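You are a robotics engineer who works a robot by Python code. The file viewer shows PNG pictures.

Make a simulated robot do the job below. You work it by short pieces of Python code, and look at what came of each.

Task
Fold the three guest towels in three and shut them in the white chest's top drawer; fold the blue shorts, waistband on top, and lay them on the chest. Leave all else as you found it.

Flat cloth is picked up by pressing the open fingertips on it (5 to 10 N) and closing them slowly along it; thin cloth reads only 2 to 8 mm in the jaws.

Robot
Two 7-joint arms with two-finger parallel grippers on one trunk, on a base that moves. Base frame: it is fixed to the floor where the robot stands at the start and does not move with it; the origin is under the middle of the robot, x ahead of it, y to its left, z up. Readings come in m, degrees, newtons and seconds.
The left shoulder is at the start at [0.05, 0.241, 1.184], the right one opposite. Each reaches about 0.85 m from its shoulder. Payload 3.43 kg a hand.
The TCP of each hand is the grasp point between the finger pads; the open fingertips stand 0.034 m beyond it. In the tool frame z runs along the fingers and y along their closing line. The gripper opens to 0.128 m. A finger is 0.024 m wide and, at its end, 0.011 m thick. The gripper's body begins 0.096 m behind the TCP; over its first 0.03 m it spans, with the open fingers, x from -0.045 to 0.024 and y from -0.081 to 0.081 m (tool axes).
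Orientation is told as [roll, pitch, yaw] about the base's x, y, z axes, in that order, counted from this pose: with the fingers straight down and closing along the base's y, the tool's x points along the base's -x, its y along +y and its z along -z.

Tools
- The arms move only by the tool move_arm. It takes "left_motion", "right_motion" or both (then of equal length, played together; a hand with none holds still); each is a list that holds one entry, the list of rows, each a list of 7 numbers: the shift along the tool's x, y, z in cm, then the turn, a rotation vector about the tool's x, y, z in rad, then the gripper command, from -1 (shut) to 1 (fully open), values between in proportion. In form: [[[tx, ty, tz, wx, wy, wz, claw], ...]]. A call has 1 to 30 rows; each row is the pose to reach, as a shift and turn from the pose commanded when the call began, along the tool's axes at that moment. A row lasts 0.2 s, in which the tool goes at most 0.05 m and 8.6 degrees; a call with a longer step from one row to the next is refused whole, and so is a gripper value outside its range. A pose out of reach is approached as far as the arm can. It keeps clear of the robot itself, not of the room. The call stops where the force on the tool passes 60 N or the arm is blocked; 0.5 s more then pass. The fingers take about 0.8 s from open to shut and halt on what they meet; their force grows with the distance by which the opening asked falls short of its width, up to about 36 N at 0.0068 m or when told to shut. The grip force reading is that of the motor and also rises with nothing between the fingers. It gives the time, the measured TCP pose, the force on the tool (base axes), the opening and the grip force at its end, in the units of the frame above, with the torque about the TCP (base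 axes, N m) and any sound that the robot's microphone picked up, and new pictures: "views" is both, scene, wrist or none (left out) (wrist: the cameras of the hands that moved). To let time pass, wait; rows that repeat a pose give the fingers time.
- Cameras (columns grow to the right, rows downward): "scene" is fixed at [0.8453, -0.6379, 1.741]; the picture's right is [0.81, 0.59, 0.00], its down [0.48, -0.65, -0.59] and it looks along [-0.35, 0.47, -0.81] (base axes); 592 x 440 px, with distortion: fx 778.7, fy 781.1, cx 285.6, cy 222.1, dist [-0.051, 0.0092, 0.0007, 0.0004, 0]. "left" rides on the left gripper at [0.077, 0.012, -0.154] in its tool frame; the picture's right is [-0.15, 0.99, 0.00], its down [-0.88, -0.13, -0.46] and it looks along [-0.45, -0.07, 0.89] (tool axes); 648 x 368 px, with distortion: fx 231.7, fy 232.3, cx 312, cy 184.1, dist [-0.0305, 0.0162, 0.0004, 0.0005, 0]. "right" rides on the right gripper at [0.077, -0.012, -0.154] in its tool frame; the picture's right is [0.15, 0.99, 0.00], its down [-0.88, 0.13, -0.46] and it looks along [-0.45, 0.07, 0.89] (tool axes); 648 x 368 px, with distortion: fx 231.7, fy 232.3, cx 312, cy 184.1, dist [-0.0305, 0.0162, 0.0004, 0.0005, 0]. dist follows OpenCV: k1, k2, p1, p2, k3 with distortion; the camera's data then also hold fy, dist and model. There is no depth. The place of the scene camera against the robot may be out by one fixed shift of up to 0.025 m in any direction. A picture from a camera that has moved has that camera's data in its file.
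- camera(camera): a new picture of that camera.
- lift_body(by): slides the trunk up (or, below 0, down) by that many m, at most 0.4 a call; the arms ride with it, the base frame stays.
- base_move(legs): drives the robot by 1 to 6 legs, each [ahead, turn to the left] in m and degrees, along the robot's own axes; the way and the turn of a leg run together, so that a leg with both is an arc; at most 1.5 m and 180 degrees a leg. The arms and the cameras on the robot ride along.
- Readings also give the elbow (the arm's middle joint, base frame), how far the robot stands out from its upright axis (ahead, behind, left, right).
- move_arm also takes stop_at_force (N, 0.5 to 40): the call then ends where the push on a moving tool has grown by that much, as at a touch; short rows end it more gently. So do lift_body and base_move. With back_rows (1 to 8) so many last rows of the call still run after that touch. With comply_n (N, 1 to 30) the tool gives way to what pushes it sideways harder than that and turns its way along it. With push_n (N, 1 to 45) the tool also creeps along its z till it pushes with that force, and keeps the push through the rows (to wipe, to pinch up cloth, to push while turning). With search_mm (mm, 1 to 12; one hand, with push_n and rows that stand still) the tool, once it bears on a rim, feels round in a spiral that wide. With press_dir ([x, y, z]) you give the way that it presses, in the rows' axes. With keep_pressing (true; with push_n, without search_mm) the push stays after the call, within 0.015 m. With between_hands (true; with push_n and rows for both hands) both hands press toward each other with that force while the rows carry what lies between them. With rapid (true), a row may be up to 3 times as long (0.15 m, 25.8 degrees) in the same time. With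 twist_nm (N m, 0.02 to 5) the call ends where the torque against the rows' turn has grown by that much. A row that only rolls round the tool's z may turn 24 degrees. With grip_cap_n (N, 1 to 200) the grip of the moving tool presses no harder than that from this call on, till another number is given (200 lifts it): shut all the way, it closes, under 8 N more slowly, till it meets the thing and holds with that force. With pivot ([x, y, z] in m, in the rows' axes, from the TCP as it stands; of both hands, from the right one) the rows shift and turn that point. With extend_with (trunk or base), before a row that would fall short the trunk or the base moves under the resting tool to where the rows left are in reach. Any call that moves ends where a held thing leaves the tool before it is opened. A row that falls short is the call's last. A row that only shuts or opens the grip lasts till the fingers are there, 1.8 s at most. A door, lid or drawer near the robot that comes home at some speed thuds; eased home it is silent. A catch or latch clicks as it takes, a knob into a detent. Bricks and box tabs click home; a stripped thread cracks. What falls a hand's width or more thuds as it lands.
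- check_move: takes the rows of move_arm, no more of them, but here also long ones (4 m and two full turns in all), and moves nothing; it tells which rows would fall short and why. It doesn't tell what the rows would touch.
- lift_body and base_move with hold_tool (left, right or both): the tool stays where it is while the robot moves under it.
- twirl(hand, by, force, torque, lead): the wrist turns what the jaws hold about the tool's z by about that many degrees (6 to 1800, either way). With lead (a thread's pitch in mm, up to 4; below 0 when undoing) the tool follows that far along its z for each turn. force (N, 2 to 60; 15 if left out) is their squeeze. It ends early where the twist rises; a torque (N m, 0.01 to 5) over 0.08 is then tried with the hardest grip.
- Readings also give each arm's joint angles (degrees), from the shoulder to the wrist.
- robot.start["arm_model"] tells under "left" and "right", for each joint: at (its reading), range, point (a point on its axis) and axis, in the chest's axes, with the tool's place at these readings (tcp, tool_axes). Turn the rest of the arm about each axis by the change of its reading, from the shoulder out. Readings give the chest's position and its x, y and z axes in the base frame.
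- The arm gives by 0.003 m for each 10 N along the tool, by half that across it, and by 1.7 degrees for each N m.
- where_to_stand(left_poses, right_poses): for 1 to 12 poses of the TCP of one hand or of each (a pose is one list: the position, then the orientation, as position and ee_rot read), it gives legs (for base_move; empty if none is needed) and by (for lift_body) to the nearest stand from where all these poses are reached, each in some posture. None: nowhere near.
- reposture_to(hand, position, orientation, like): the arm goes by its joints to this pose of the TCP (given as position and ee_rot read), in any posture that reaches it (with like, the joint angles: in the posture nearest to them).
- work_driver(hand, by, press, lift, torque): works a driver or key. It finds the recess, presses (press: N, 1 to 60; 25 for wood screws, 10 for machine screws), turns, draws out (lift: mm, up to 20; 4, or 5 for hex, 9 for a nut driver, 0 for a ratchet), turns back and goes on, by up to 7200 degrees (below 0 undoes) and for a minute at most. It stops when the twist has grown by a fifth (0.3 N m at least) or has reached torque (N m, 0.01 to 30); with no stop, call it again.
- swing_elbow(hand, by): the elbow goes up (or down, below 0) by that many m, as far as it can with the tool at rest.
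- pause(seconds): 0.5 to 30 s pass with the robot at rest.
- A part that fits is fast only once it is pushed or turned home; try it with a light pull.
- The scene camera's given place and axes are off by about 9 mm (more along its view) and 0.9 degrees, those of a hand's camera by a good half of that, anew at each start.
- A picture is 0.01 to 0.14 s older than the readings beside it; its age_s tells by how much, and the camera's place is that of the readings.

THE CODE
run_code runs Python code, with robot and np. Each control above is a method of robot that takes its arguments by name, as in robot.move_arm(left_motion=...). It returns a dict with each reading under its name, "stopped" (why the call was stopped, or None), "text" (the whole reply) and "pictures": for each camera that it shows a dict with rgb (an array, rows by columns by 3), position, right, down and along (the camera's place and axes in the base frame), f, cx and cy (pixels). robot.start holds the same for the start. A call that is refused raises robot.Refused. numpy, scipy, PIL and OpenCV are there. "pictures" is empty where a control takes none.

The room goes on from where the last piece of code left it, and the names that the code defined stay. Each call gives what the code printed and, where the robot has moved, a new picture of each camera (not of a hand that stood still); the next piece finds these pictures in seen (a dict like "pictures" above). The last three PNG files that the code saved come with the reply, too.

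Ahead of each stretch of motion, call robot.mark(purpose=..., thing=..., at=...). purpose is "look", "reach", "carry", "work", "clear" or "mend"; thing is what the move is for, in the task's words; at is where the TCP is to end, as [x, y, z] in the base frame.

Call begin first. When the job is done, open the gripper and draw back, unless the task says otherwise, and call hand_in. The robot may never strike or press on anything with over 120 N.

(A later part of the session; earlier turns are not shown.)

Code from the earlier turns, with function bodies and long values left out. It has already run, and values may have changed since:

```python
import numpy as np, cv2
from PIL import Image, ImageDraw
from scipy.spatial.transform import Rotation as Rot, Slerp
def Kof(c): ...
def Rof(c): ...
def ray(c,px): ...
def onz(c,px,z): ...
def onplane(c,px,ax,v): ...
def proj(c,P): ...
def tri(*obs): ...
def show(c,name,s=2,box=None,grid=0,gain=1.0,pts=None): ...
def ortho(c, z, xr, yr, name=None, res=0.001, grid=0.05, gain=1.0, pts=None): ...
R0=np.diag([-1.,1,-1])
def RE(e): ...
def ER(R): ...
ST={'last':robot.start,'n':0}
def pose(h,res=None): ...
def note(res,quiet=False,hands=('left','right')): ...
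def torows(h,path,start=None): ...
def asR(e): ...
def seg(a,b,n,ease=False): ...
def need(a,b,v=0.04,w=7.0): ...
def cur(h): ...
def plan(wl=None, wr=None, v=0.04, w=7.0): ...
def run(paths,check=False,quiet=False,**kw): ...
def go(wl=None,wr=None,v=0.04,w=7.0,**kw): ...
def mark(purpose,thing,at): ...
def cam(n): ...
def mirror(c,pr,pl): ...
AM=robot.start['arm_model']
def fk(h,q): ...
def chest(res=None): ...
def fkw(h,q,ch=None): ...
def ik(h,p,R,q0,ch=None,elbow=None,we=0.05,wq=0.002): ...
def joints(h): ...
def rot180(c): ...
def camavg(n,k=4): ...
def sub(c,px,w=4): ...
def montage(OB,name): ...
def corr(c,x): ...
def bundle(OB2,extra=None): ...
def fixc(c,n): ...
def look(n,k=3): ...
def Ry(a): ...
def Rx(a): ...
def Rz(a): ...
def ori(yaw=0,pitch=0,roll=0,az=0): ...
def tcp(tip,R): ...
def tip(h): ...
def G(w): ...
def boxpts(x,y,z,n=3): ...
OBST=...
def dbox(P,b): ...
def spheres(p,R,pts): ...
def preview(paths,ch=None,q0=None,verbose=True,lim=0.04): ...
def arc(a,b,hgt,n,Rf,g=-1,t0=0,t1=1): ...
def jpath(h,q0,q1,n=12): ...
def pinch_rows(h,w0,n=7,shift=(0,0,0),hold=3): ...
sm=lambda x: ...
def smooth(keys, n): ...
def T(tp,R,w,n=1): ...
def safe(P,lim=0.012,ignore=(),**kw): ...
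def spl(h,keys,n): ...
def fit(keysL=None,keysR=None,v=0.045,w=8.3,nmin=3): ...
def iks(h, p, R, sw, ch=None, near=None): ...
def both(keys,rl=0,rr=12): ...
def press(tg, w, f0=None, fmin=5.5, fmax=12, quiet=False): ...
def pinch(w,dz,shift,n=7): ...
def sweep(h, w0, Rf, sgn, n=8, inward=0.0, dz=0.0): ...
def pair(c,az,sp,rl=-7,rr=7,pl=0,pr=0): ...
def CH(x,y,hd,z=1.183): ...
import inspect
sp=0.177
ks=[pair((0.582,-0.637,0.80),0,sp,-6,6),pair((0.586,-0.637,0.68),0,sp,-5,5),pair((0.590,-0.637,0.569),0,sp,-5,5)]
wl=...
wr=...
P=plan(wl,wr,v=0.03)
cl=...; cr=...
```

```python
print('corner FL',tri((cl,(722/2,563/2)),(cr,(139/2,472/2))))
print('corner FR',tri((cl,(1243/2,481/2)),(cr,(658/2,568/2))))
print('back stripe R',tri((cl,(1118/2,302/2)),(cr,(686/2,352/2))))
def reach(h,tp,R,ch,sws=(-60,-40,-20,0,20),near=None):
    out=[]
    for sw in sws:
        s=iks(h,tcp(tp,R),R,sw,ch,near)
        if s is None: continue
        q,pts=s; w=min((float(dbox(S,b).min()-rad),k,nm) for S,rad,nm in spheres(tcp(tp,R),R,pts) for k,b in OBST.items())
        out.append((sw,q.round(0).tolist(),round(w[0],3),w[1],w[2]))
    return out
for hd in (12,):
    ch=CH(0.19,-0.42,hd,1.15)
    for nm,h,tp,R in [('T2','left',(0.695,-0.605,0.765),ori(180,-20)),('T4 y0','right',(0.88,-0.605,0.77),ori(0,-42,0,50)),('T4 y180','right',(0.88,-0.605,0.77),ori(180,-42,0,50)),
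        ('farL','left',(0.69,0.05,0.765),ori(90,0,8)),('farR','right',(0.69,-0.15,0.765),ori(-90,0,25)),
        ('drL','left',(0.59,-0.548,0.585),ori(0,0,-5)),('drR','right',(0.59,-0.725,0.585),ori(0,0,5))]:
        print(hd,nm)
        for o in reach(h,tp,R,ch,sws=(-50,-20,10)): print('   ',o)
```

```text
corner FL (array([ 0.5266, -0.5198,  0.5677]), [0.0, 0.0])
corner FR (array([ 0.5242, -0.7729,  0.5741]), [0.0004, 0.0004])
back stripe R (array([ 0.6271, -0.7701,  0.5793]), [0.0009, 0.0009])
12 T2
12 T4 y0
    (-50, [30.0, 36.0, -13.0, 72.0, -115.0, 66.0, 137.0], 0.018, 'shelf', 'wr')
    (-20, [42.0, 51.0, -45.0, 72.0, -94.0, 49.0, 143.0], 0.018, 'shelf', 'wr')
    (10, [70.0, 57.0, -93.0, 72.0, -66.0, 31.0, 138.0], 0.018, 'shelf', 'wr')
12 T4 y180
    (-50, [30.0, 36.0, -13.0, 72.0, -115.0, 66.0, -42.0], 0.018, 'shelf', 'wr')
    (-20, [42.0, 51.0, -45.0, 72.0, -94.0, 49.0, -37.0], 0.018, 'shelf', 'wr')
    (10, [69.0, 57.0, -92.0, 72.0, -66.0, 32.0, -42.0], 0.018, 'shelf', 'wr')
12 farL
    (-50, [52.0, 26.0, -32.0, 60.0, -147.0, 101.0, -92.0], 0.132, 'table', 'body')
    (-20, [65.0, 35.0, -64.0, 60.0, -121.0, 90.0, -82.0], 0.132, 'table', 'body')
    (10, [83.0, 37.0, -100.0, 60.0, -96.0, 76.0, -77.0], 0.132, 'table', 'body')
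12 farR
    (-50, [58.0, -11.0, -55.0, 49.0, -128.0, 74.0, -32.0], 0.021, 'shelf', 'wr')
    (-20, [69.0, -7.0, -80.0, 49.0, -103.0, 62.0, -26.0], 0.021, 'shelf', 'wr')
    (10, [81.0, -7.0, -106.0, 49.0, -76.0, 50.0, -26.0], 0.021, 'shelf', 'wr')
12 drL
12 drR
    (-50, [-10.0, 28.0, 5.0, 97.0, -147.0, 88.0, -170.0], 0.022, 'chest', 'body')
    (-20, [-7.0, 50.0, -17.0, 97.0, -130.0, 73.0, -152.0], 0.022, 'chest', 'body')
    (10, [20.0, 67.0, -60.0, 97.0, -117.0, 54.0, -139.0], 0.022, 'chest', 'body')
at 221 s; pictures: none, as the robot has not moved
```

```python
from scipy.spatial import cKDTree
def hh(P,q0=None,ch=None):
    # least hand/arm to hand/arm distance along a two-hand path
    Q=preview(P,ch=ch,q0=q0,verbose=False); best=(9,)
    for i in range(len(P['left'])):
        A=spheres(np.array(P['left'][i][0]),asR(P['left'][i][1]),Q['left'][i][1]); B=spheres(np.array(P['right'][i][0]),asR(P['right'][i][1]),Q['right'][i][1])
        for a,ra,na in A:
            for b,rb,nb in B:
                d=np.linalg.norm(a[:,None]-b[None],axis=-1).min()-ra-rb
                if d<best[0]: best=(round(float(d),3),na,nb,i)
    print('hand-hand',best); return best[0]
kl=[((0.588,-0.505,0.70),ori(0),0.04),((0.60,-0.485,0.80),ori(0,-5,0,-10),0.044),((0.68,-0.42,0.86),ori(0,-28,0,-28),0.044),((0.785,-0.385,0.845),ori(0,-45,0,-45),0.044)]
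kr=[((0.588,-0.768,0.70),ori(-10),0.04),((0.59,-0.74,0.81),ori(-60),0.044),((0.605,-0.63,0.86),ori(-125,-10),0.044),((0.645,-0.52,0.86),ori(-179,-20),0.044)]
P=fit(kl,kr,v=0.045)
safe(P,lim=0.01); hh(P)
for i in range(0,len(P['left']),2): print(i,(P['left'][i][0]+0.034*P['left'][i][1][:,2]).round(3),ER(P['left'][i][1]).round(),(P['right'][i][0]+0.034*P['right'][i][1][:,2]).round(3),ER(P['right'][i][1]).round())
# the grasp poses
P2={'left':seg(P['left'][-1],T((0.87,-0.415,0.77),ori(0,-44,0,-46),0.044)[:3],5),'right':seg(P['right'][-1],T((0.688,-0.445,0.766),ori(-180,-15,0,8),0.044)[:3],5)}
PP={h:P[h]+P2[h] for h in P}
safe(PP,lim=0.01); hh(PP)
```

```text
left n 30 ikerr 0.0000 {'shelf': (0.044, 'body', 29), 'table': (0.038, 'body', 0), 'chest': (0.023, 'body', 0)} qend [ 105.   65. -138.  117. -155.   26. -106.] elb [ 0.57 -0.01  1.2 ]
right n 30 ikerr 0.0000 {'chest': (0.024, 'body', 0)} qend [  57.    2.  -68.   97. -140.  100.   53.] elb [ 0.39 -0.76  1.02]
OK
hand-hand (0.061, 'body', 'body', 19)
0 [ 0.588 -0.505  0.624] [-0.  0. -0.] [ 0.588 -0.769  0.627] [ 0. -0. -2.]
2 [ 0.588 -0.505  0.655] [-0.  0. -0.] [ 0.588 -0.769  0.665] [ 0. -0. -6.]
4 [ 0.588 -0.505  0.688] [-0.  0. -0.] [ 0.588 -0.768  0.701] [  0.   0. -10.]
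6 [ 0.589 -0.504  0.722] [-0. -1. -2.] [ 0.588 -0.765  0.735] [  0.   0. -23.]
8 [ 0.592 -0.498  0.758] [-0. -3. -5.] [ 0.589 -0.758  0.768] [  0.   0. -36.]
10 [ 0.597 -0.489  0.79 ] [-0. -4. -8.] [ 0.589 -0.748  0.796] [  0.   0. -50.]
12 [ 0.605 -0.478  0.812] [ -0.  -8. -12.] [ 0.59  -0.735  0.816] [  1.   0. -65.]
14 [ 0.621 -0.463  0.832] [ -1. -14. -17.] [ 0.593 -0.713  0.834] [  3.   1. -81.]
16 [ 0.643 -0.445  0.848] [ -1. -19. -21.] [ 0.596 -0.684  0.848] [  6.   2. -97.]
18 [ 0.666 -0.428  0.858] [ -0. -25. -25.] [ 0.601 -0.652  0.858] [   7.    4. -113.]
20 [ 0.688 -0.416  0.86 ] [ -0. -30. -29.] [ 0.606 -0.623  0.86 ] [   8.    7. -128.]
22 [ 0.711 -0.406  0.859] [ -1. -34. -33.] [ 0.614 -0.597  0.86 ] [   7.   11. -141.]
24 [ 0.734 -0.398  0.857] [ -1. -38. -37.] [ 0.623 -0.572  0.86 ] [   6.   14. -154.]
26 [ 0.757 -0.392  0.853] [ -1. -41. -41.] [ 0.632 -0.549  0.86 ] [   4.   17. -165.]
28 [ 0.776 -0.387  0.848] [ -0. -44. -44.] [ 0.641 -0.529  0.86 ] [   1.   19. -175.]
left n 35 ikerr 0.0000 {'shelf': (0.015, 'fore', 34), 'table': (0.038, 'body', 0), 'chest': (0.023, 'body', 0)} qend [  90.   48. -132.   88. -155.   12. -102.] elb [ 0.62 -0.09  1.17]
right n 35 ikerr 0.0000 {'chest': (0.024, 'body', 0)} qend [  55.  -14.  -74.   64. -141.   83.   41.] elb [ 0.41 -0.67  1.02]
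OK
hand-hand (0.038, 'body', 'body', 34)
at 221 s; pictures: scene
```

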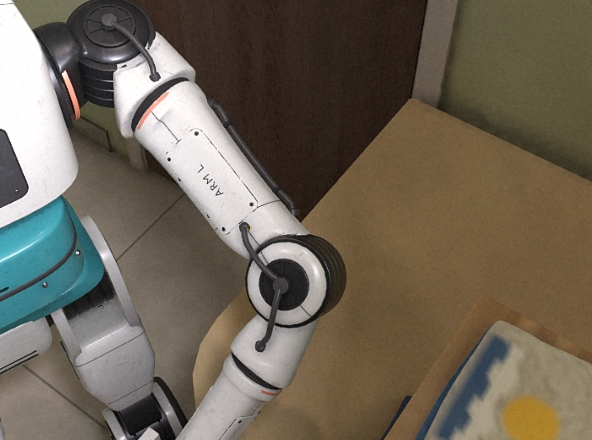

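```python
mark('reach','purple guest towel',P['left'][-1][0])
r=run(P)
cl=look('left');cr=look('right')
show(cl,'l.png',s=2,gain=1.3);show(cr,'r.png',s=2,gain=1.3)
a=ortho(cl,0.764,(0.6,1.0),(-0.72,-0.28),'o1.png',res=0.0006,gain=1.4);b=ortho(cr,0.764,(0.6,1.0),(-0.72,-0.28),'o2.png',res=0.0006,gain=1.4)
A=Image.open('o1.png');B=Image.open('o2.png');C=Image.new('RGB',(A.width*2,A.height));C.paste(A,(0,0));C.paste(B,(A.width,0));C.save('o.png')
import os; os.remove('o1.png'); os.remove('o2.png')
print(joints('left'),joints('right'),chest()[0])
```

```text
t 227.6 stopped: None
  left [0.7677, -0.3678, 0.8688] [0.2, -45.1, -45.2] F [0.5, 0.3, -0.1] w 0.0441 gf 0.2 el [0.554, 0.001, 1.171]
  right [0.6353, -0.5194, 0.8918] [0.4, 19.8, -179.0] F [-0.9, 0.7, 2.0] w 0.0441 gf 0.0 el [0.399, -0.763, 1.033]
  > left joints allow a turn about the tool's z of: [70.0, -360.0]
  > right joints allow a turn about the tool's z of: [130.0, -250.0]
  > stops so far: 1
[  90.1   69.5 -119.6  117.1 -147.4   29.7 -120.2] [  60.4    3.3  -71.5   96.1 -136.5   97.2   56.2] [ 0.1921 -0.4181  1.1811]
at 228 s; pictures: scene, right, left, l.png, r.png, o.png
```

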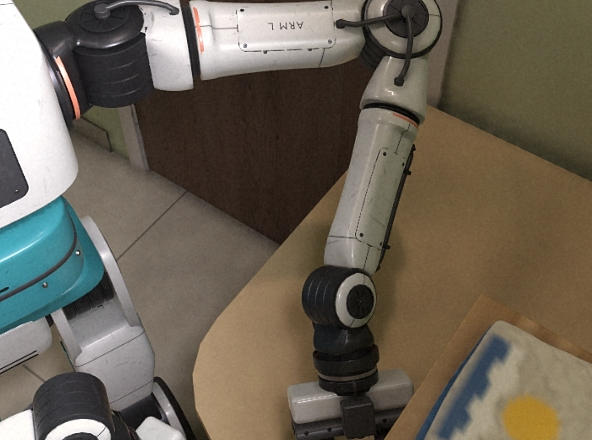

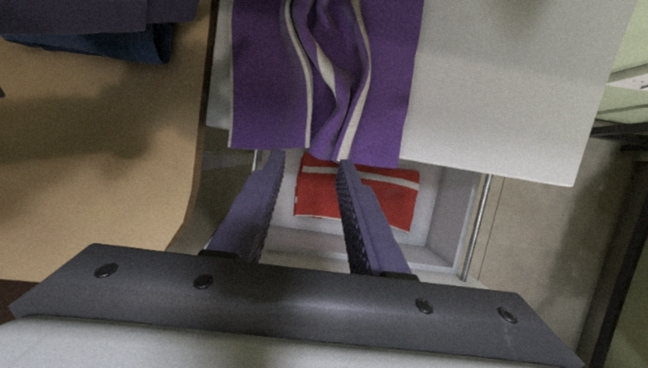

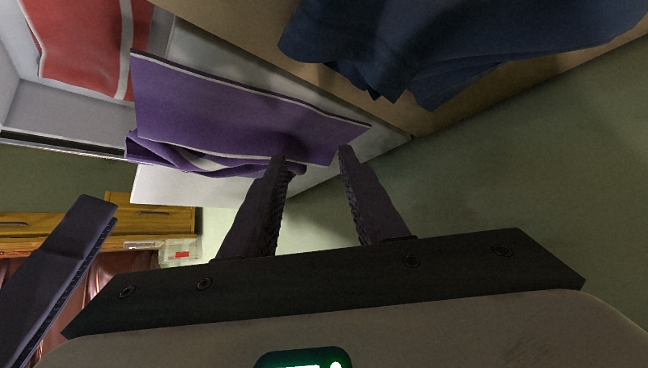

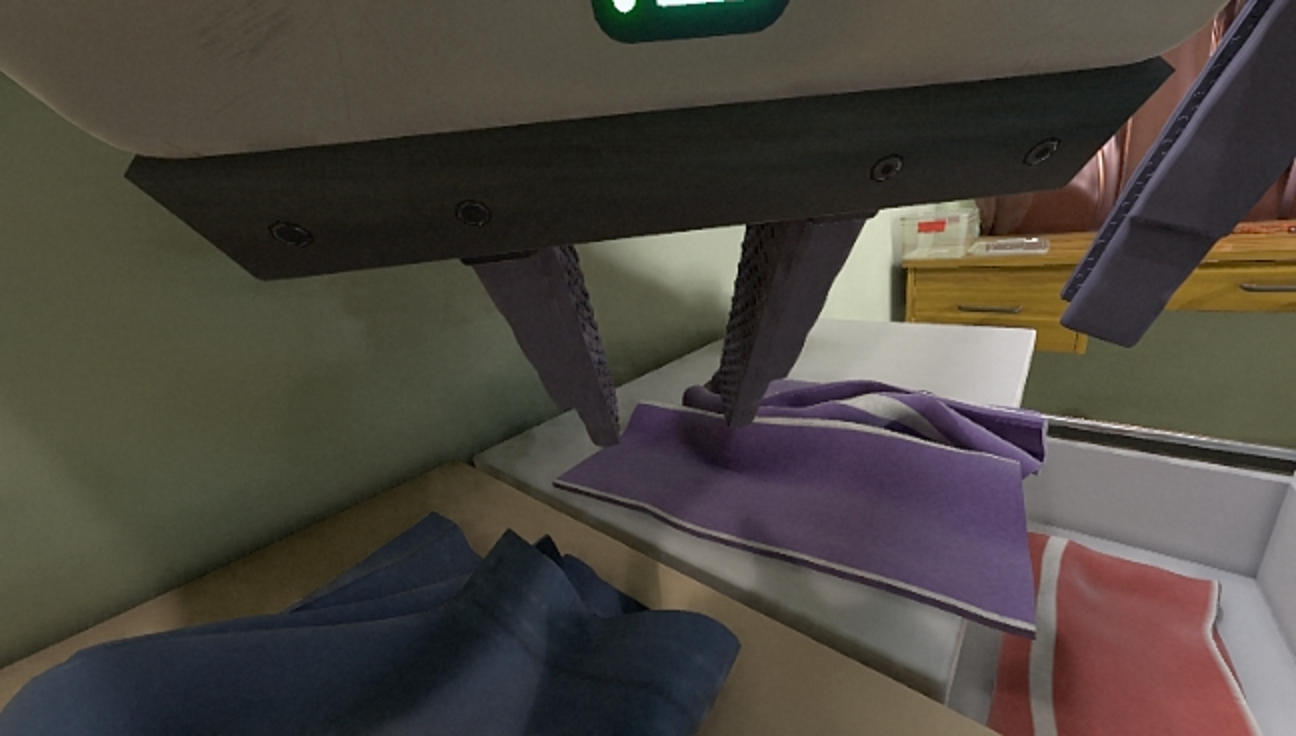

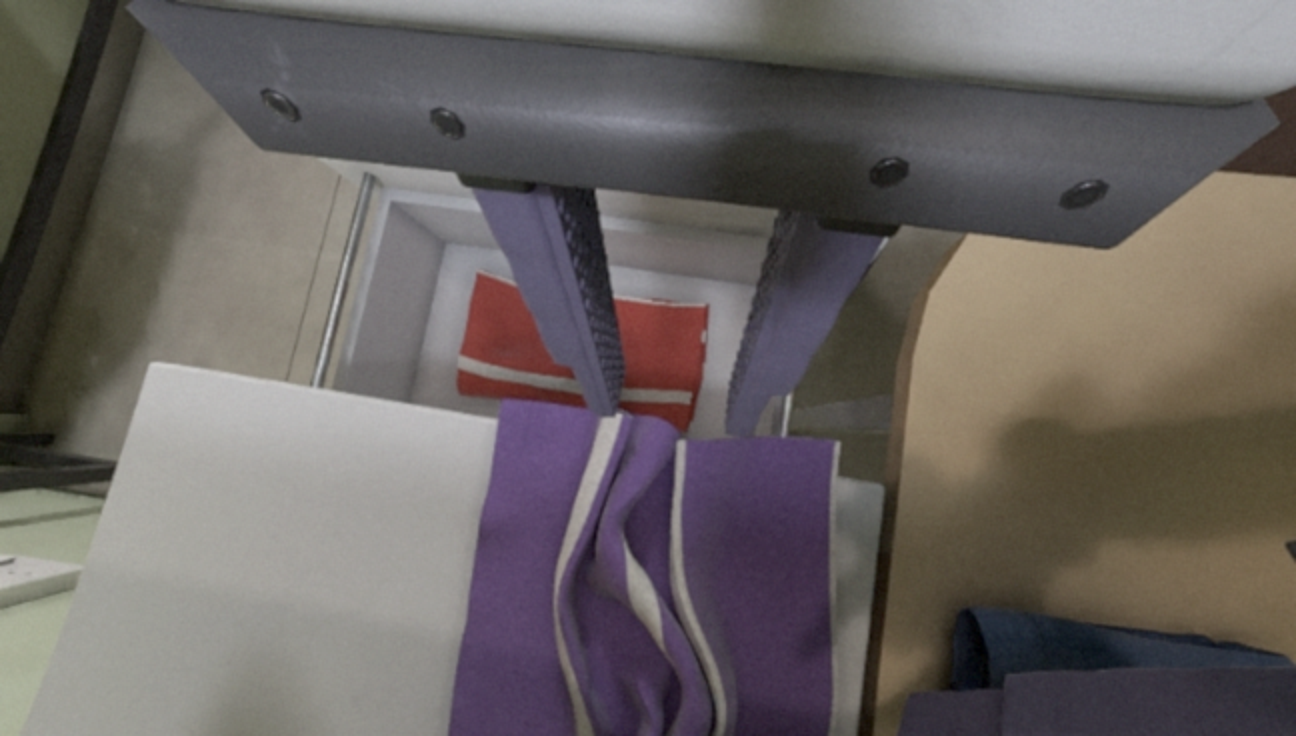

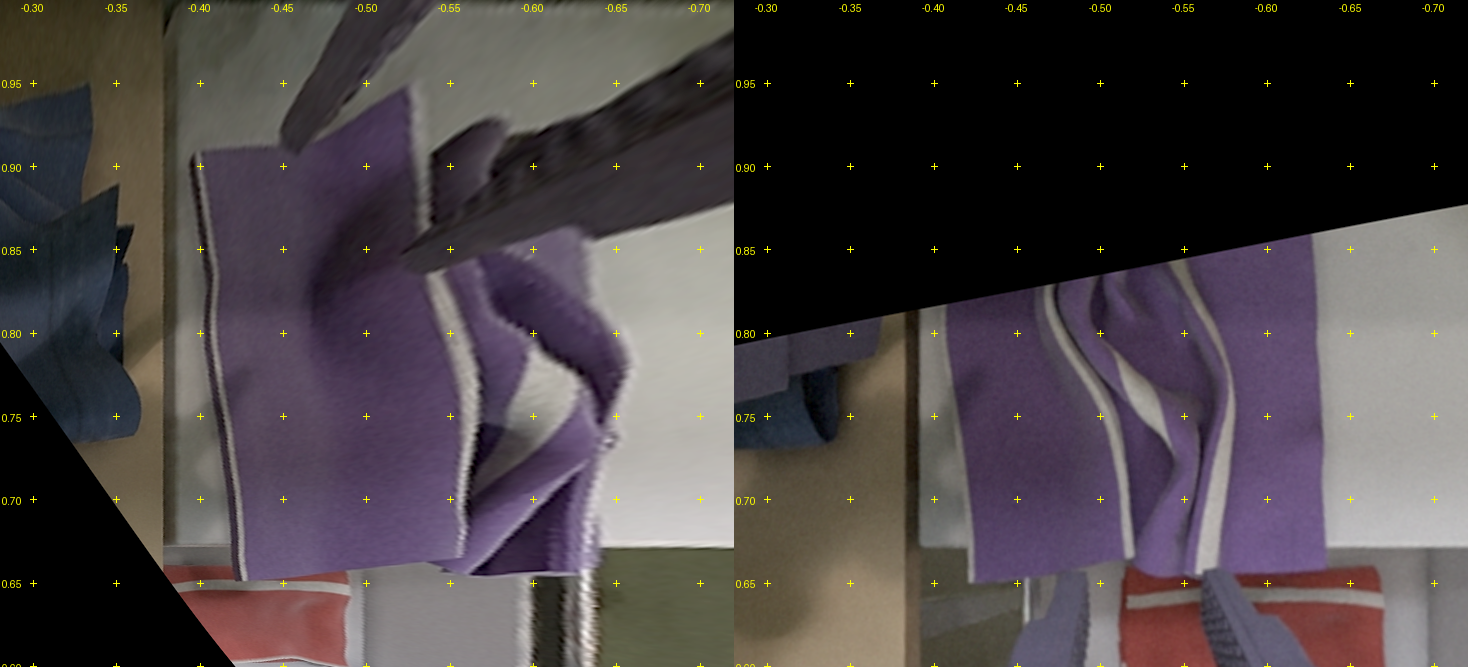

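```python
print(tri((cl,(1034/2,630/2)),(cr,(839/2,441/2))), onz(cl,(556/2,483/2),0.764))
T3=np.array([0.908,-0.395]); T1=np.array([0.651,-0.422])
azL=-36; RL=ori(0,-45,0,azL); dL=RL[:2,1]; fL=Rz(azL)[:2,0]
wL=0.048
cL=T3-np.array([0.63,0.777])*(0.018+wL/2)+fL*0.007
tL=np.array([*cL,0.7635+0.007])
RR=ori(-180,-10,0,6); tR=np.array([0.688,-0.4455,0.7645])
print(tL,tR,dL)
wl=[T(tL+[-0.015,0.008,0.028],RL,wL),T(tL+[0,0,0.008],RL,wL)]
wr=[T(tR+[-0.005,-0.005,0.04],RR,0.044),T(tR+[0,0,0.008],RR,0.044)]
P=plan(wl,wr,v=0.03)
P['left']+=seg(P['left'][-1],T(tL,RL,wL)[:3],1);P['right']+=seg(P['right'][-1],T(tR,RR,0.044)[:3],1)
safe(P,lim=0.01); hh(P)
print(AM['left']['range'])
```

```text
(array([ 0.6515, -0.4219,  0.7672]), [0.0005, 0.0005]) [ 0.9036 -0.3964  0.764 ]
[ 0.8872 -0.4317  0.7705] [ 0.688  -0.4455  0.7645] [0.5878 0.809 ]
left n 7 ikerr 0.0000 {'shelf': (0.014, 'wr', 3)} qend [  77.   47. -113.   87. -151.   26. -108.] elb [ 0.61 -0.1   1.12]
right n 7 ikerr 0.0000 {'shelf': (0.02, 'body', 3), 'bins': (0.04, 'body', 3)} qend [  59.  -17.  -76.   55. -134.   83.   40.] elb [ 0.42 -0.65  1.04]
OK
hand-hand (0.007, 'wr', 'body', 4)
[[-66.0, 170.0], [-23.0, 147.0], [-147.0, 147.0], [2.0, 144.0], [-164.0, 164.0], [-115.0, 115.0], [-172.0, 172.0]]
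at 228 s; pictures: scene
```

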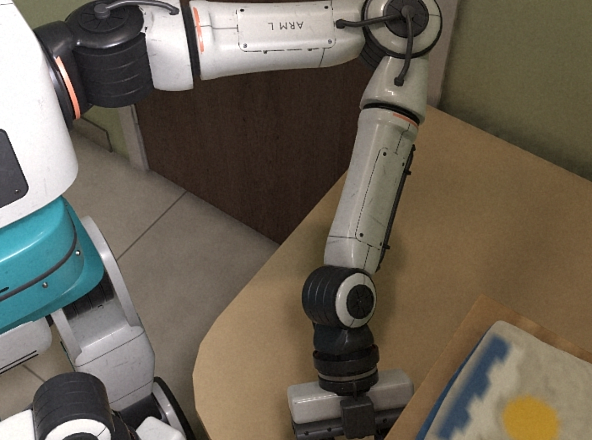

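```python
T3=np.array([0.904,-0.396])
azL=-41; RL=ori(0,-46,0,azL); fL=Rz(azL)[:2,0]
cL=T3-np.array([0.63,0.777])*(0.018+wL/2)+fL*0.006
tL=np.array([*cL,0.7635+0.007])
RR=ori(-180,-22,0,6); tR=np.array([0.693,-0.445,0.7635+0.004])
wl=[T(tL+[-0.025,0.015,0.026],RL,wL),T(tL+[0,0,0.008],RL,wL)]
wr=[T(tR+[-0.008,-0.008,0.045],RR,0.044),T(tR+[0,0,0.008],RR,0.044)]
P=plan(wl,wr,v=0.03)
ok=safe(P,lim=0.012); d=hh(P)
if ok and d>0.025:
    mark('reach','purple guest towel',tcp(tL,RL))
    P['left']+=[P['left'][-1]]; P['right']+=[P['right'][-1]]
    r=run(P)
    cl=look('left');cr=look('right')
    show(cl,'l.png',s=2,gain=1.3);show(cr,'r.png',s=2,gain=1.3)
    print(tip('left'),tip('right'))
```

```text
left n 6 ikerr 0.0000 {'shelf': (0.023, 'wr', 3)} qend [  79.   49. -115.   88. -150.   21. -112.] elb [ 0.61 -0.09  1.13]
right n 6 ikerr 0.0000 {} qend [  56.   -9.  -79.   73. -143.   80.   50.] elb [ 0.41 -0.69  1.02]
OK
hand-hand (0.041, 'wr', 'body', 5)
t 229.5 stopped: None
  left [0.8638, -0.4168, 0.8019] [-0.4, -45.8, -40.9] F [-0.9, 0.3, -1.0] w 0.0472 gf 0.0 el [0.61, -0.088, 1.132]
  right [0.68, -0.4462, 0.8069] [-0.1, 22.0, -174.0] F [-1.9, 1.9, 1.1] w 0.0441 gf 0.1 el [0.408, -0.694, 1.017]
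  > left joints allow a turn about the tool's z of: [80.0, -360.0]
  > right joints allow a turn about the tool's z of: [130.0, -240.0]
  > stops so far: 1
[ 0.8821 -0.4329  0.7782] [ 0.6927 -0.4448  0.7754]
at 229 s; pictures: scene, right, left, l.png, r.png
```

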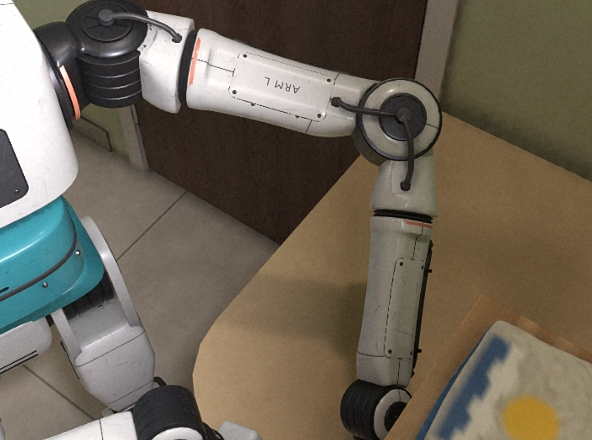

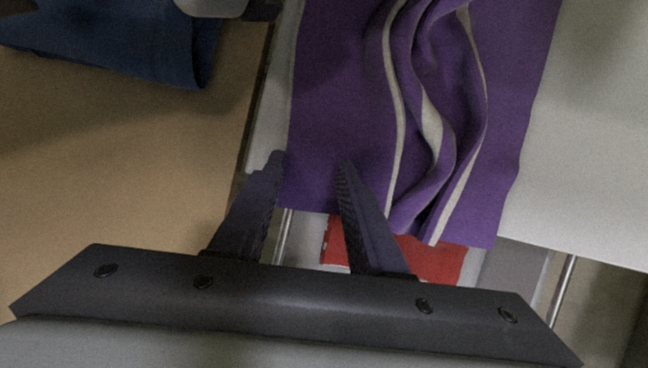

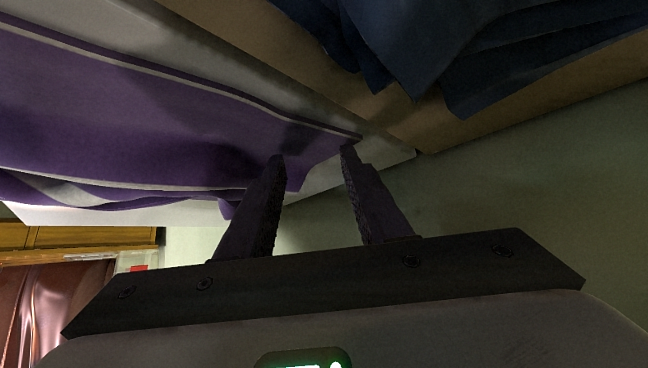

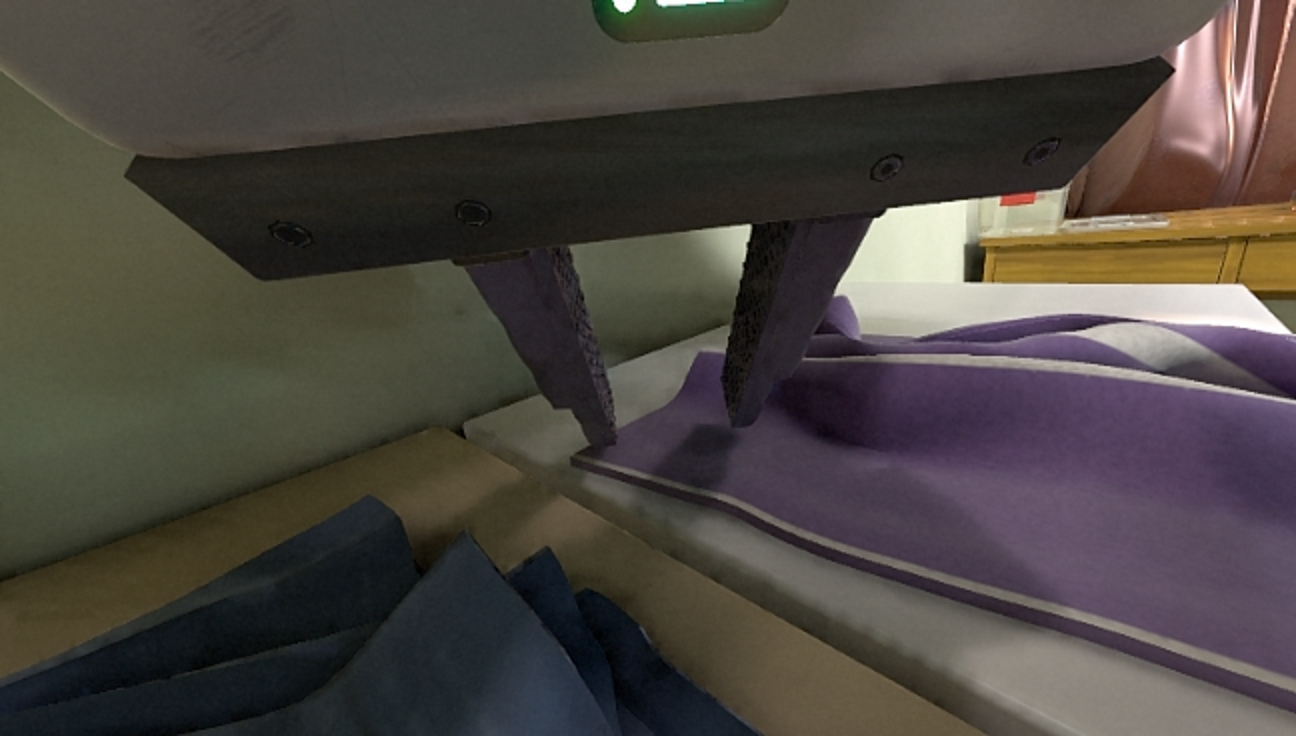

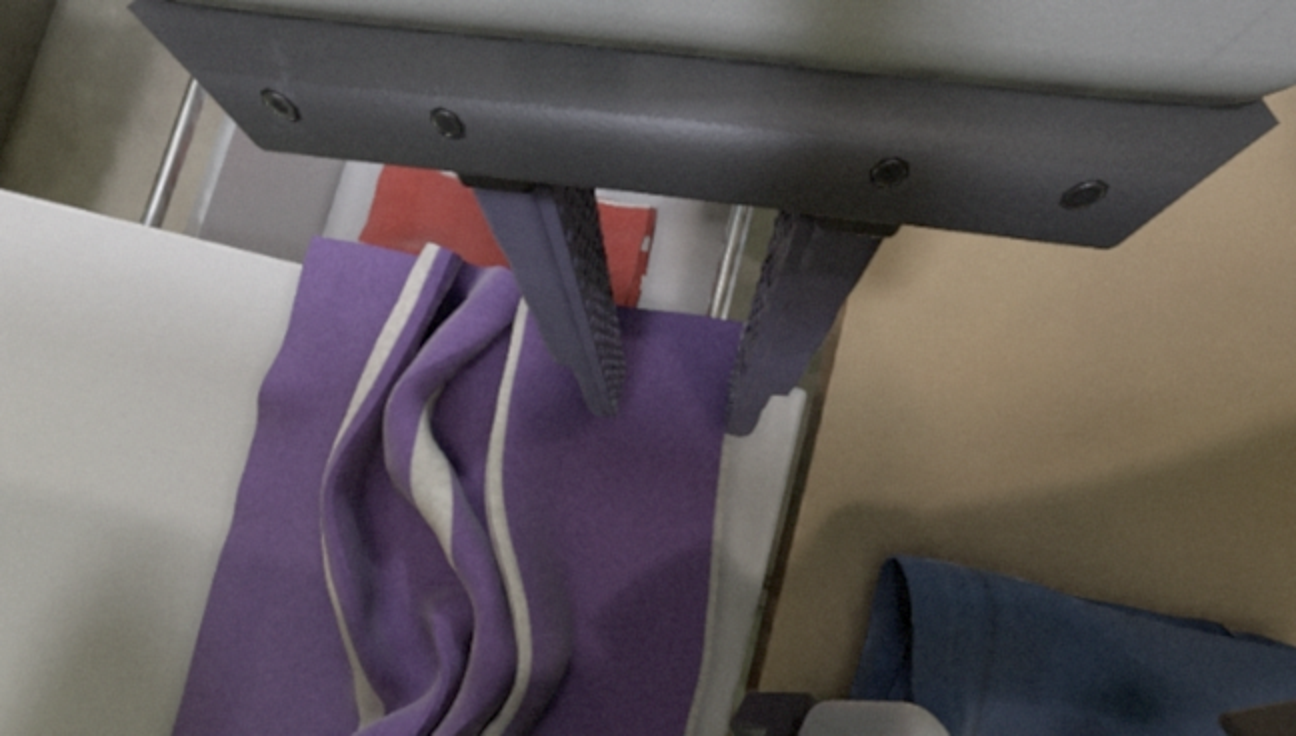

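```python
print('T3',onz(cl,(572/2,456/2),0.7645),'edge R',onz(cr,(724/2,440/2),0.7645),onz(cr,(715/2,560/2),0.7645))
tR=np.array([0.693,-0.447,0.7665]); tL[2]=0.7690
f0={h:ST['last'][h+'_ft_force'][2] for h in ('left','right')}
mark('work','purple guest towel',tcp(tL,RL))
r=go([T(tL,RL,wL,2),T(tL,RL,wL,2)],[T(tR,RR,0.044,2),T(tR,RR,0.044,2)])
print({h:r[h+'_ft_force'][2]-f0[h] for h in f0},tip('left'),tip('right'))
cl=look('left');show(cl,'l.png',s=3,box=(200,130,460,290),gain=1.5)
```

```text
T3 [ 0.9076 -0.3979  0.7645] edge R [ 0.7048 -0.421   0.7645] [ 0.7558 -0.4124  0.7645]
t 230.4 stopped: None
  left [0.8636, -0.4171, 0.7953] [0.3, -46.2, -40.9] F [-1.2, 1.1, 3.2] w 0.0472 gf 0.3 el [0.609, -0.089, 1.124]
  right [0.6804, -0.448, 0.7999] [-0.1, 22.1, -174.0] F [-1.5, 2.6, 4.6] w 0.0437 gf 0.1 el [0.406, -0.694, 1.015]
  > left joints allow a turn about the tool's z of: [80.0, -360.0]
  > right joints allow a turn about the tool's z of: [130.0, -240.0]
  > stops so far: 1
{'left': 4.2, 'right': 3.4999999999999996} [ 0.8823 -0.433   0.7718] [ 0.6931 -0.4466  0.7684]
at 230 s; pictures: scene, right, left, l.png
```

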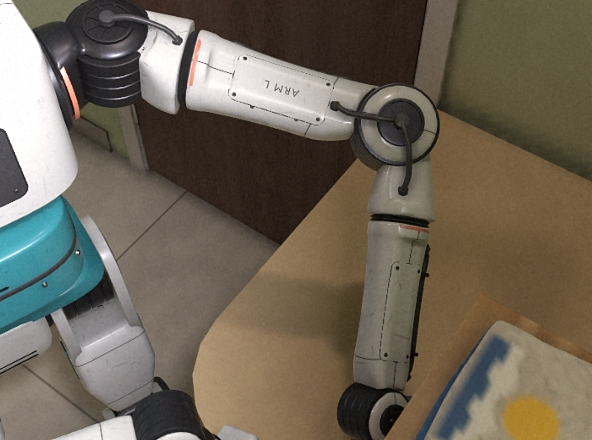

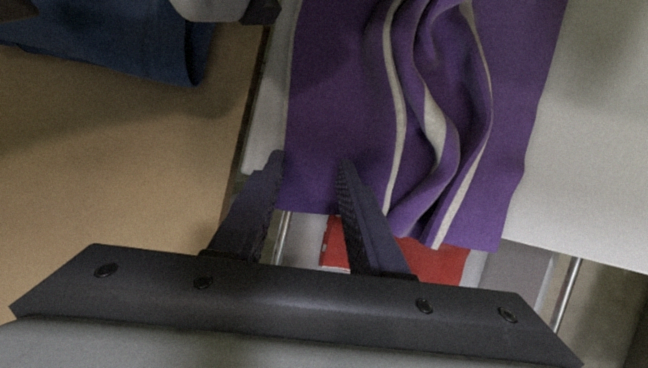

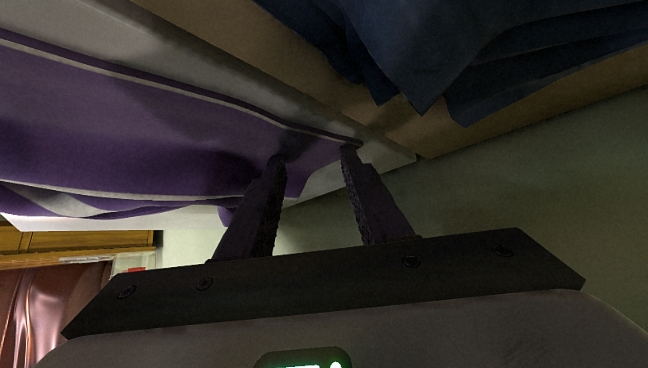

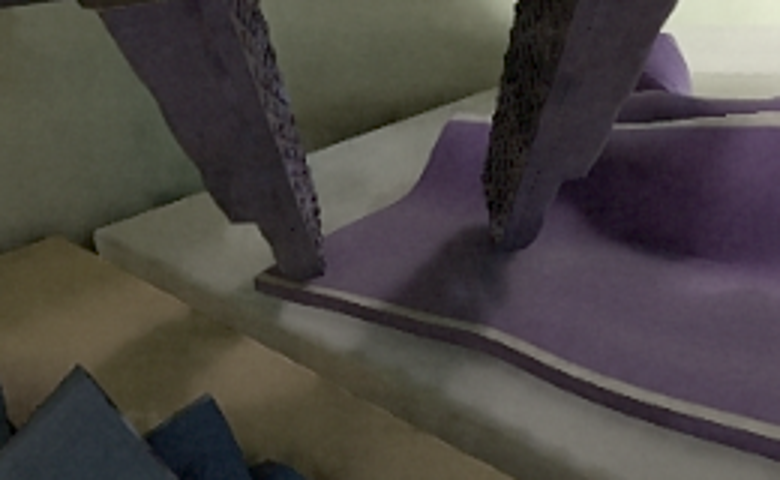

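```python
shL=-0.010*np.array([*RL[:2,1],0]); shR=0.012*np.array([*RR[:2,1],0]); print(shL,shR)
r=pinch({'left':wL,'right':0.044},{'left':-0.0013,'right':-0.0014},{'left':shL,'right':shR})
cl=look('left');cr=look('right')
show(cl,'l.png',s=2,gain=1.4);show(cr,'r.png',s=2,gain=1.3)
print(tip('left'),tip('right'))
```

```text
[-0.0066 -0.0075 -0.    ] [ 0.0013 -0.0119  0.    ]
t 233.4 stopped: None
  left [0.8576, -0.4243, 0.795] [0.6, -46.5, -41.2] F [0.6, 0.8, 4.4] w 0.0047 gf 9.3 el [0.608, -0.09, 1.119]
  right [0.6817, -0.4599, 0.7995] [0.0, 22.2, -174.0] F [-0.1, 2.7, 5.2] w 0.0059 gf 4.2 el [0.405, -0.703, 1.014]
  > left joints allow a turn about the tool's z of: [80.0, -360.0]
  > right joints allow a turn about the tool's z of: [130.0, -240.0]
  > stops so far: 1
[ 0.8764 -0.4403  0.7716] [ 0.6945 -0.4586  0.768 ]
at 233 s; pictures: scene, right, left, l.png, r.png
```

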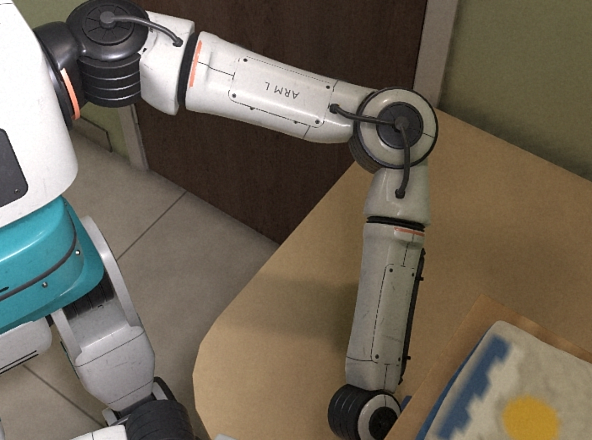

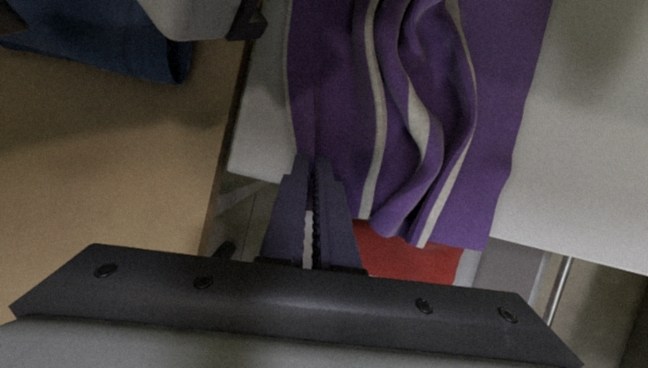

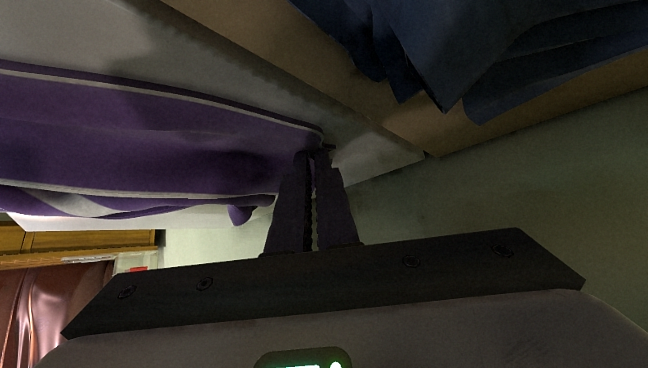

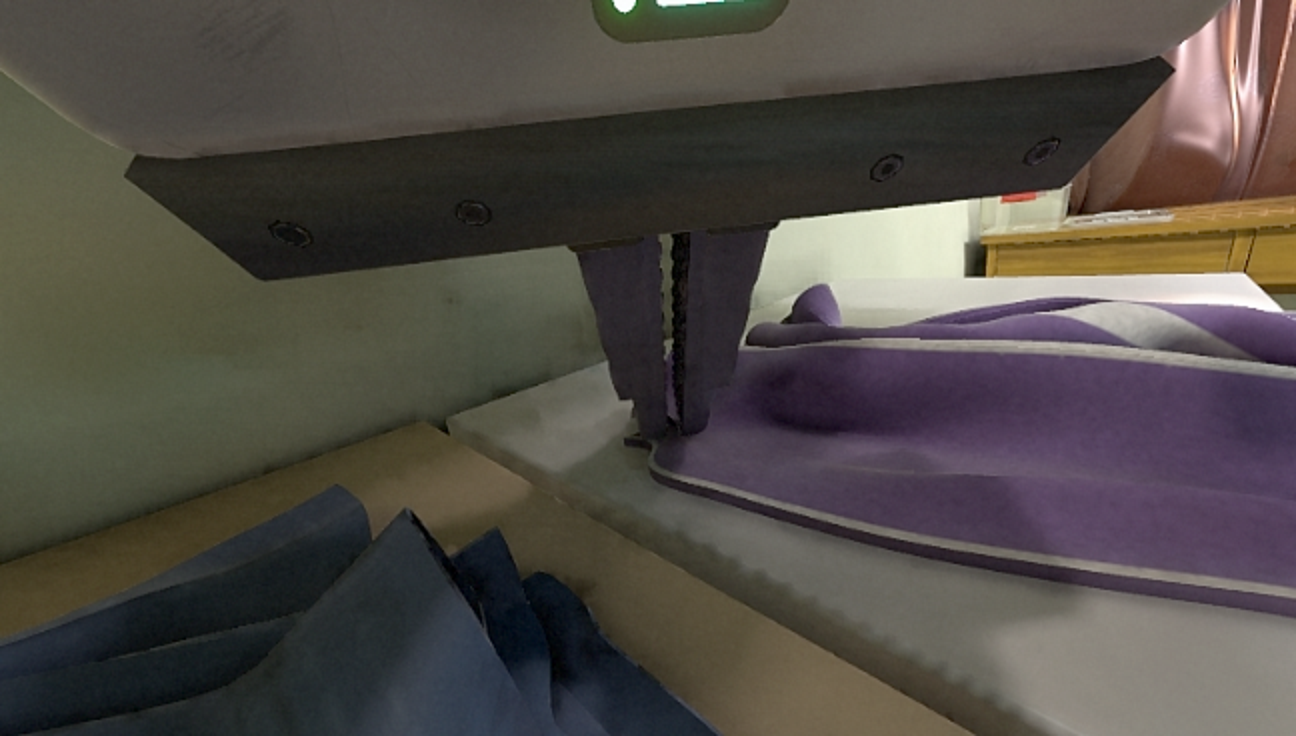

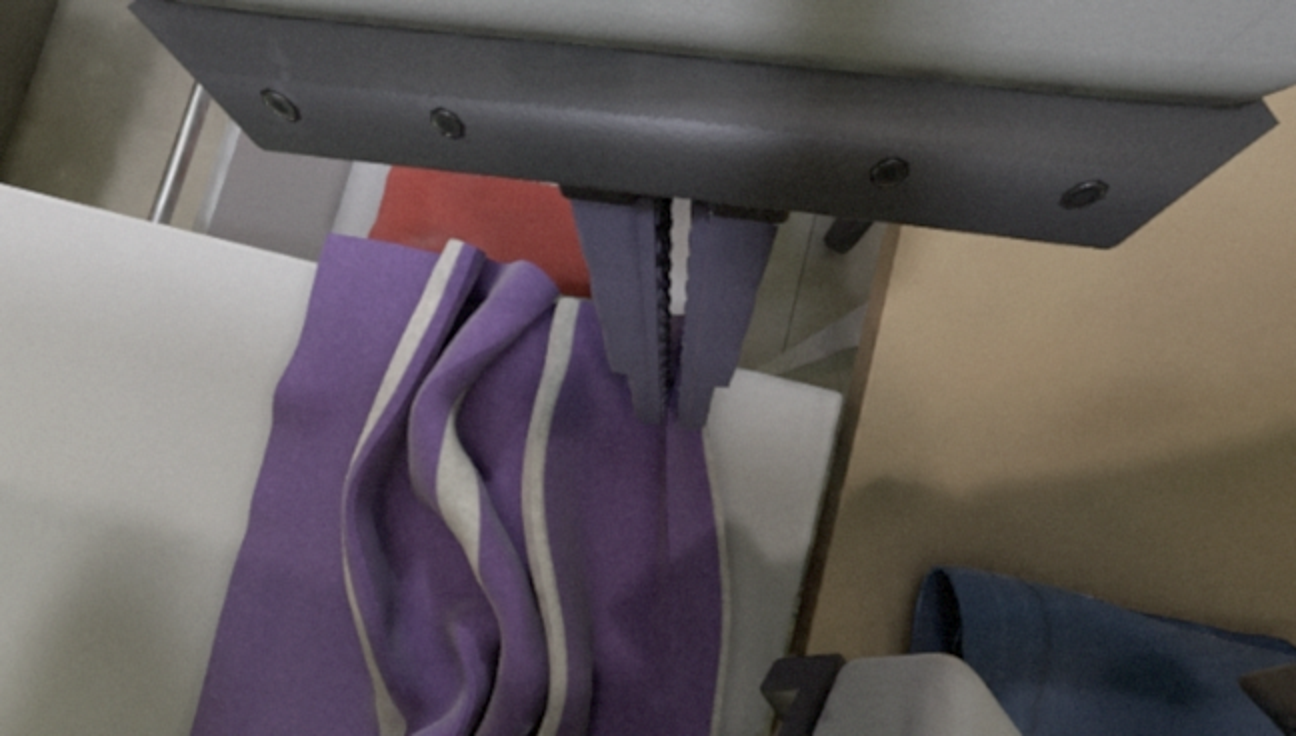

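```python
rr=robot.camera(camera='right'); print({k:v for k,v in rr.items() if 'grip' in k or 'grasp' in k})
def pr(c,az,sp,RLf,RRf):
    c=np.array(c,float); u=Rz(az)@np.array([0,1.,0])
    return (c+u*sp/2,RLf,0),(c-u*sp/2,RRf,0)
sp=0.183
ks=[pr((0.775,-0.450,0.785),-84,sp,ori(0,-46,0,-40),ori(-180,-22,0,7)),
    pr((0.715,-0.465,0.83),-65,sp,ori(0,-38,0,-12),ori(-180,-22,0,25)),
    pr((0.665,-0.48,0.90),-38,sp,ori(0,-22,0,30),ori(-180,-22,0,52)),
    pr((0.62,-0.48,1.00),-15,sp,ori(90,-8,-6,-20),ori(-90,-8,22,-15)),
    pr((0.60,-0.47,1.10),-10,sp,ori(90,-18,-3,-10),ori(-90,-25,22,-10)),
    pr((0.60,-0.46,1.175),-12,sp,ori(90,-25,0,-12),ori(-90,-35,22,-12))]
P=fit([k[0] for k in ks],[k[1] for k in ks],v=0.04)
safe(P,lim=0.012); hh(P)
for i in range(0,len(P['left']),2):
    a=P['left'][i][0]+0.034*P['left'][i][1][:,2]; b=P['right'][i][0]+0.034*P['right'][i][1][:,2]
    print(i,a.round(3),ER(P['left'][i][1]).round(),b.round(3),ER(P['right'][i][1]).round(),round(np.linalg.norm(a-b),3))
```

```text
{}
left n 26 ikerr 0.0000 {'shelf': (0.014, 'body', 12), 'bins': (0.033, 'body', 13)} qend [119.  48. -69. 123. -74. 113.  -2.] elb [ 0.59 -0.08  1.3 ]
right n 26 ikerr 0.0000 {} qend [  97.   20.  -54.  120. -101.  100.    3.] elb [ 0.38 -0.86  1.23]
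OK
hand-hand (-0.005, 'wr', 'body', 8)
0 [ 0.865 -0.44   0.786] [ -0. -46. -40.] [ 0.686 -0.459  0.782] [   0.   22. -173.] 0.18
2 [ 0.84  -0.438  0.804] [ -1. -43. -30.] [ 0.667 -0.467  0.801] [   0.   22. -168.] 0.176
4 [ 0.814 -0.431  0.819] [ -0. -40. -19.] [ 0.645 -0.487  0.816] [   0.   22. -161.] 0.178
6 [ 0.787 -0.424  0.839] [ -1. -36.  -6.] [ 0.629 -0.509  0.836] [   0.   22. -152.] 0.179
8 [ 0.76  -0.417  0.862] [ -2. -30.   9.] [ 0.619 -0.53   0.861] [   0.   22. -142.] 0.181
10 [ 0.733 -0.411  0.888] [ -1. -25.  24.] [ 0.611 -0.549  0.891] [   0.   22. -131.] 0.185
12 [ 0.706 -0.405  0.916] [ -3. -17.  38.] [ 0.604 -0.559  0.927] [   2.   22. -121.] 0.185
14 [ 0.679 -0.4    0.945] [-7. -9. 51.] [ 0.6   -0.567  0.97 ] [   6.   22. -112.] 0.186
16 [ 0.655 -0.395  0.978] [-8.  1. 63.] [ 0.595 -0.568  1.013] [  10.   22. -104.] 0.187
18 [ 0.636 -0.389  1.018] [-10.   5.  72.] [ 0.589 -0.565  1.056] [  18.   22. -102.] 0.186
20 [ 0.62  -0.384  1.069] [-15.   4.  77.] [ 0.584 -0.561  1.096] [  24.   22. -100.] 0.183
22 [ 0.616 -0.378  1.116] [-20.   2.  80.] [ 0.582 -0.556  1.132] [  29.   22. -101.] 0.182
24 [ 0.617 -0.373  1.157] [-23.   1.  78.] [ 0.581 -0.552  1.162] [  33.   22. -102.] 0.182
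at 233 s; pictures: scene
```

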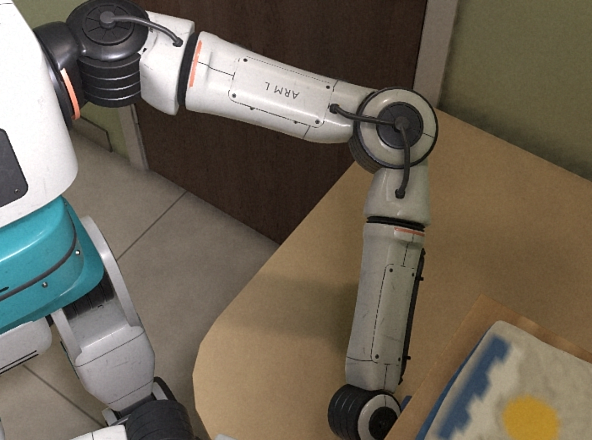

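```python
def orl(yaw,lean,d):
    ax=np.array([-np.sin(np.radians(d)),np.cos(np.radians(d)),0]); return Rot.from_rotvec(ax*np.radians(lean)).as_matrix()@Rz(yaw)@R0
print(ER(orl(-41,46,139)))
ks=[pr((0.775,-0.452,0.785),-84,sp,orl(-40,46,139),orl(-173,23,188)),
    pr((0.715,-0.475,0.83),-65,sp,orl(-15,41,136),orl(-155,26,208)),
    pr((0.665,-0.50,0.90),-38,sp,orl(30,31,136),orl(-128,27,230)),
    pr((0.63,-0.515,1.00),-20,sp,orl(65,20,140),orl(-110,26,228)),
    pr((0.625,-0.515,1.10),-15,sp,orl(75,22,160),orl(-105,35,208)),
    pr((0.635,-0.51,1.18),-15,sp,orl(75,30,165),orl(-105,44,200))]
P=fit([k[0] for k in ks],[k[1] for k in ks],v=0.04)
ok=safe(P,lim=0.012); d=hh(P)
if ok and d>0.02:
    mark('carry','purple guest towel',P['left'][-1][0])
    A={h:P[h][:7] for h in P}; B={h:P[h][7:] for h in P}
    r=run(A)
    if min(r['left_grip_width'],r['right_grip_width'])>0.002 and not r['stopped']: r=run(B)
    cl=look('left');cr=look('right')
    show(cl,'l.png',s=2,gain=1.3);show(cr,'r.png',s=2,gain=1.3)
```

```text
[ -0. -46. -41.]
left n 25 ikerr 0.0000 {'shelf': (0.02, 'wr', 2), 'bins': (0.042, 'body', 11)} qend [121.  42. -76. 117. -83. 106.  -8.] elb [ 0.59 -0.11  1.31]
right n 25 ikerr 0.0000 {} qend [  94.   31.  -53.  118. -100.   91.  -12.] elb [ 0.34 -0.9   1.21]
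OK
hand-hand (0.043, 'wr', 'body', 0)
t 235.6 stopped: None
  left [0.7689, -0.4204, 0.8639] [-25.2, -30.7, -1.0] F [0.3, -0.2, -2.1] w 0.0043 gf 8.7 el [0.589, -0.045, 1.151]
  right [0.6158, -0.5289, 0.8661] [-1.3, 25.8, -152.2] F [-1.0, 1.3, 0.7] w 0.0035 gf 35.6 el [0.361, -0.827, 1.031]
  > left joints allow a turn about the tool's z of: [110.0, -330.0]
  > right joints allow a turn about the tool's z of: [170.0, -260.0]
  > stops so far: 1
t 239.7 stopped: None
  left [0.6416, -0.417, 1.209] [-30.0, 0.2, 75.0] F [0.1, -0.1, -1.1] w 0.0043 gf 8.5 el [0.584, -0.104, 1.323]
  right [0.5877, -0.6063, 1.2033] [38.5, 23.6, -96.7] F [-2.9, 2.9, 1.1] w 0.0035 gf 35.8 el [0.341, -0.9, 1.213]
  > left joints allow a turn about the tool's z of: [160.0, -180.0]
  > right joints allow a turn about the tool's z of: [190.0, -160.0]
  > stops so far: 1
at 241 s; pictures: scene, right, left, l.png, r.png
```

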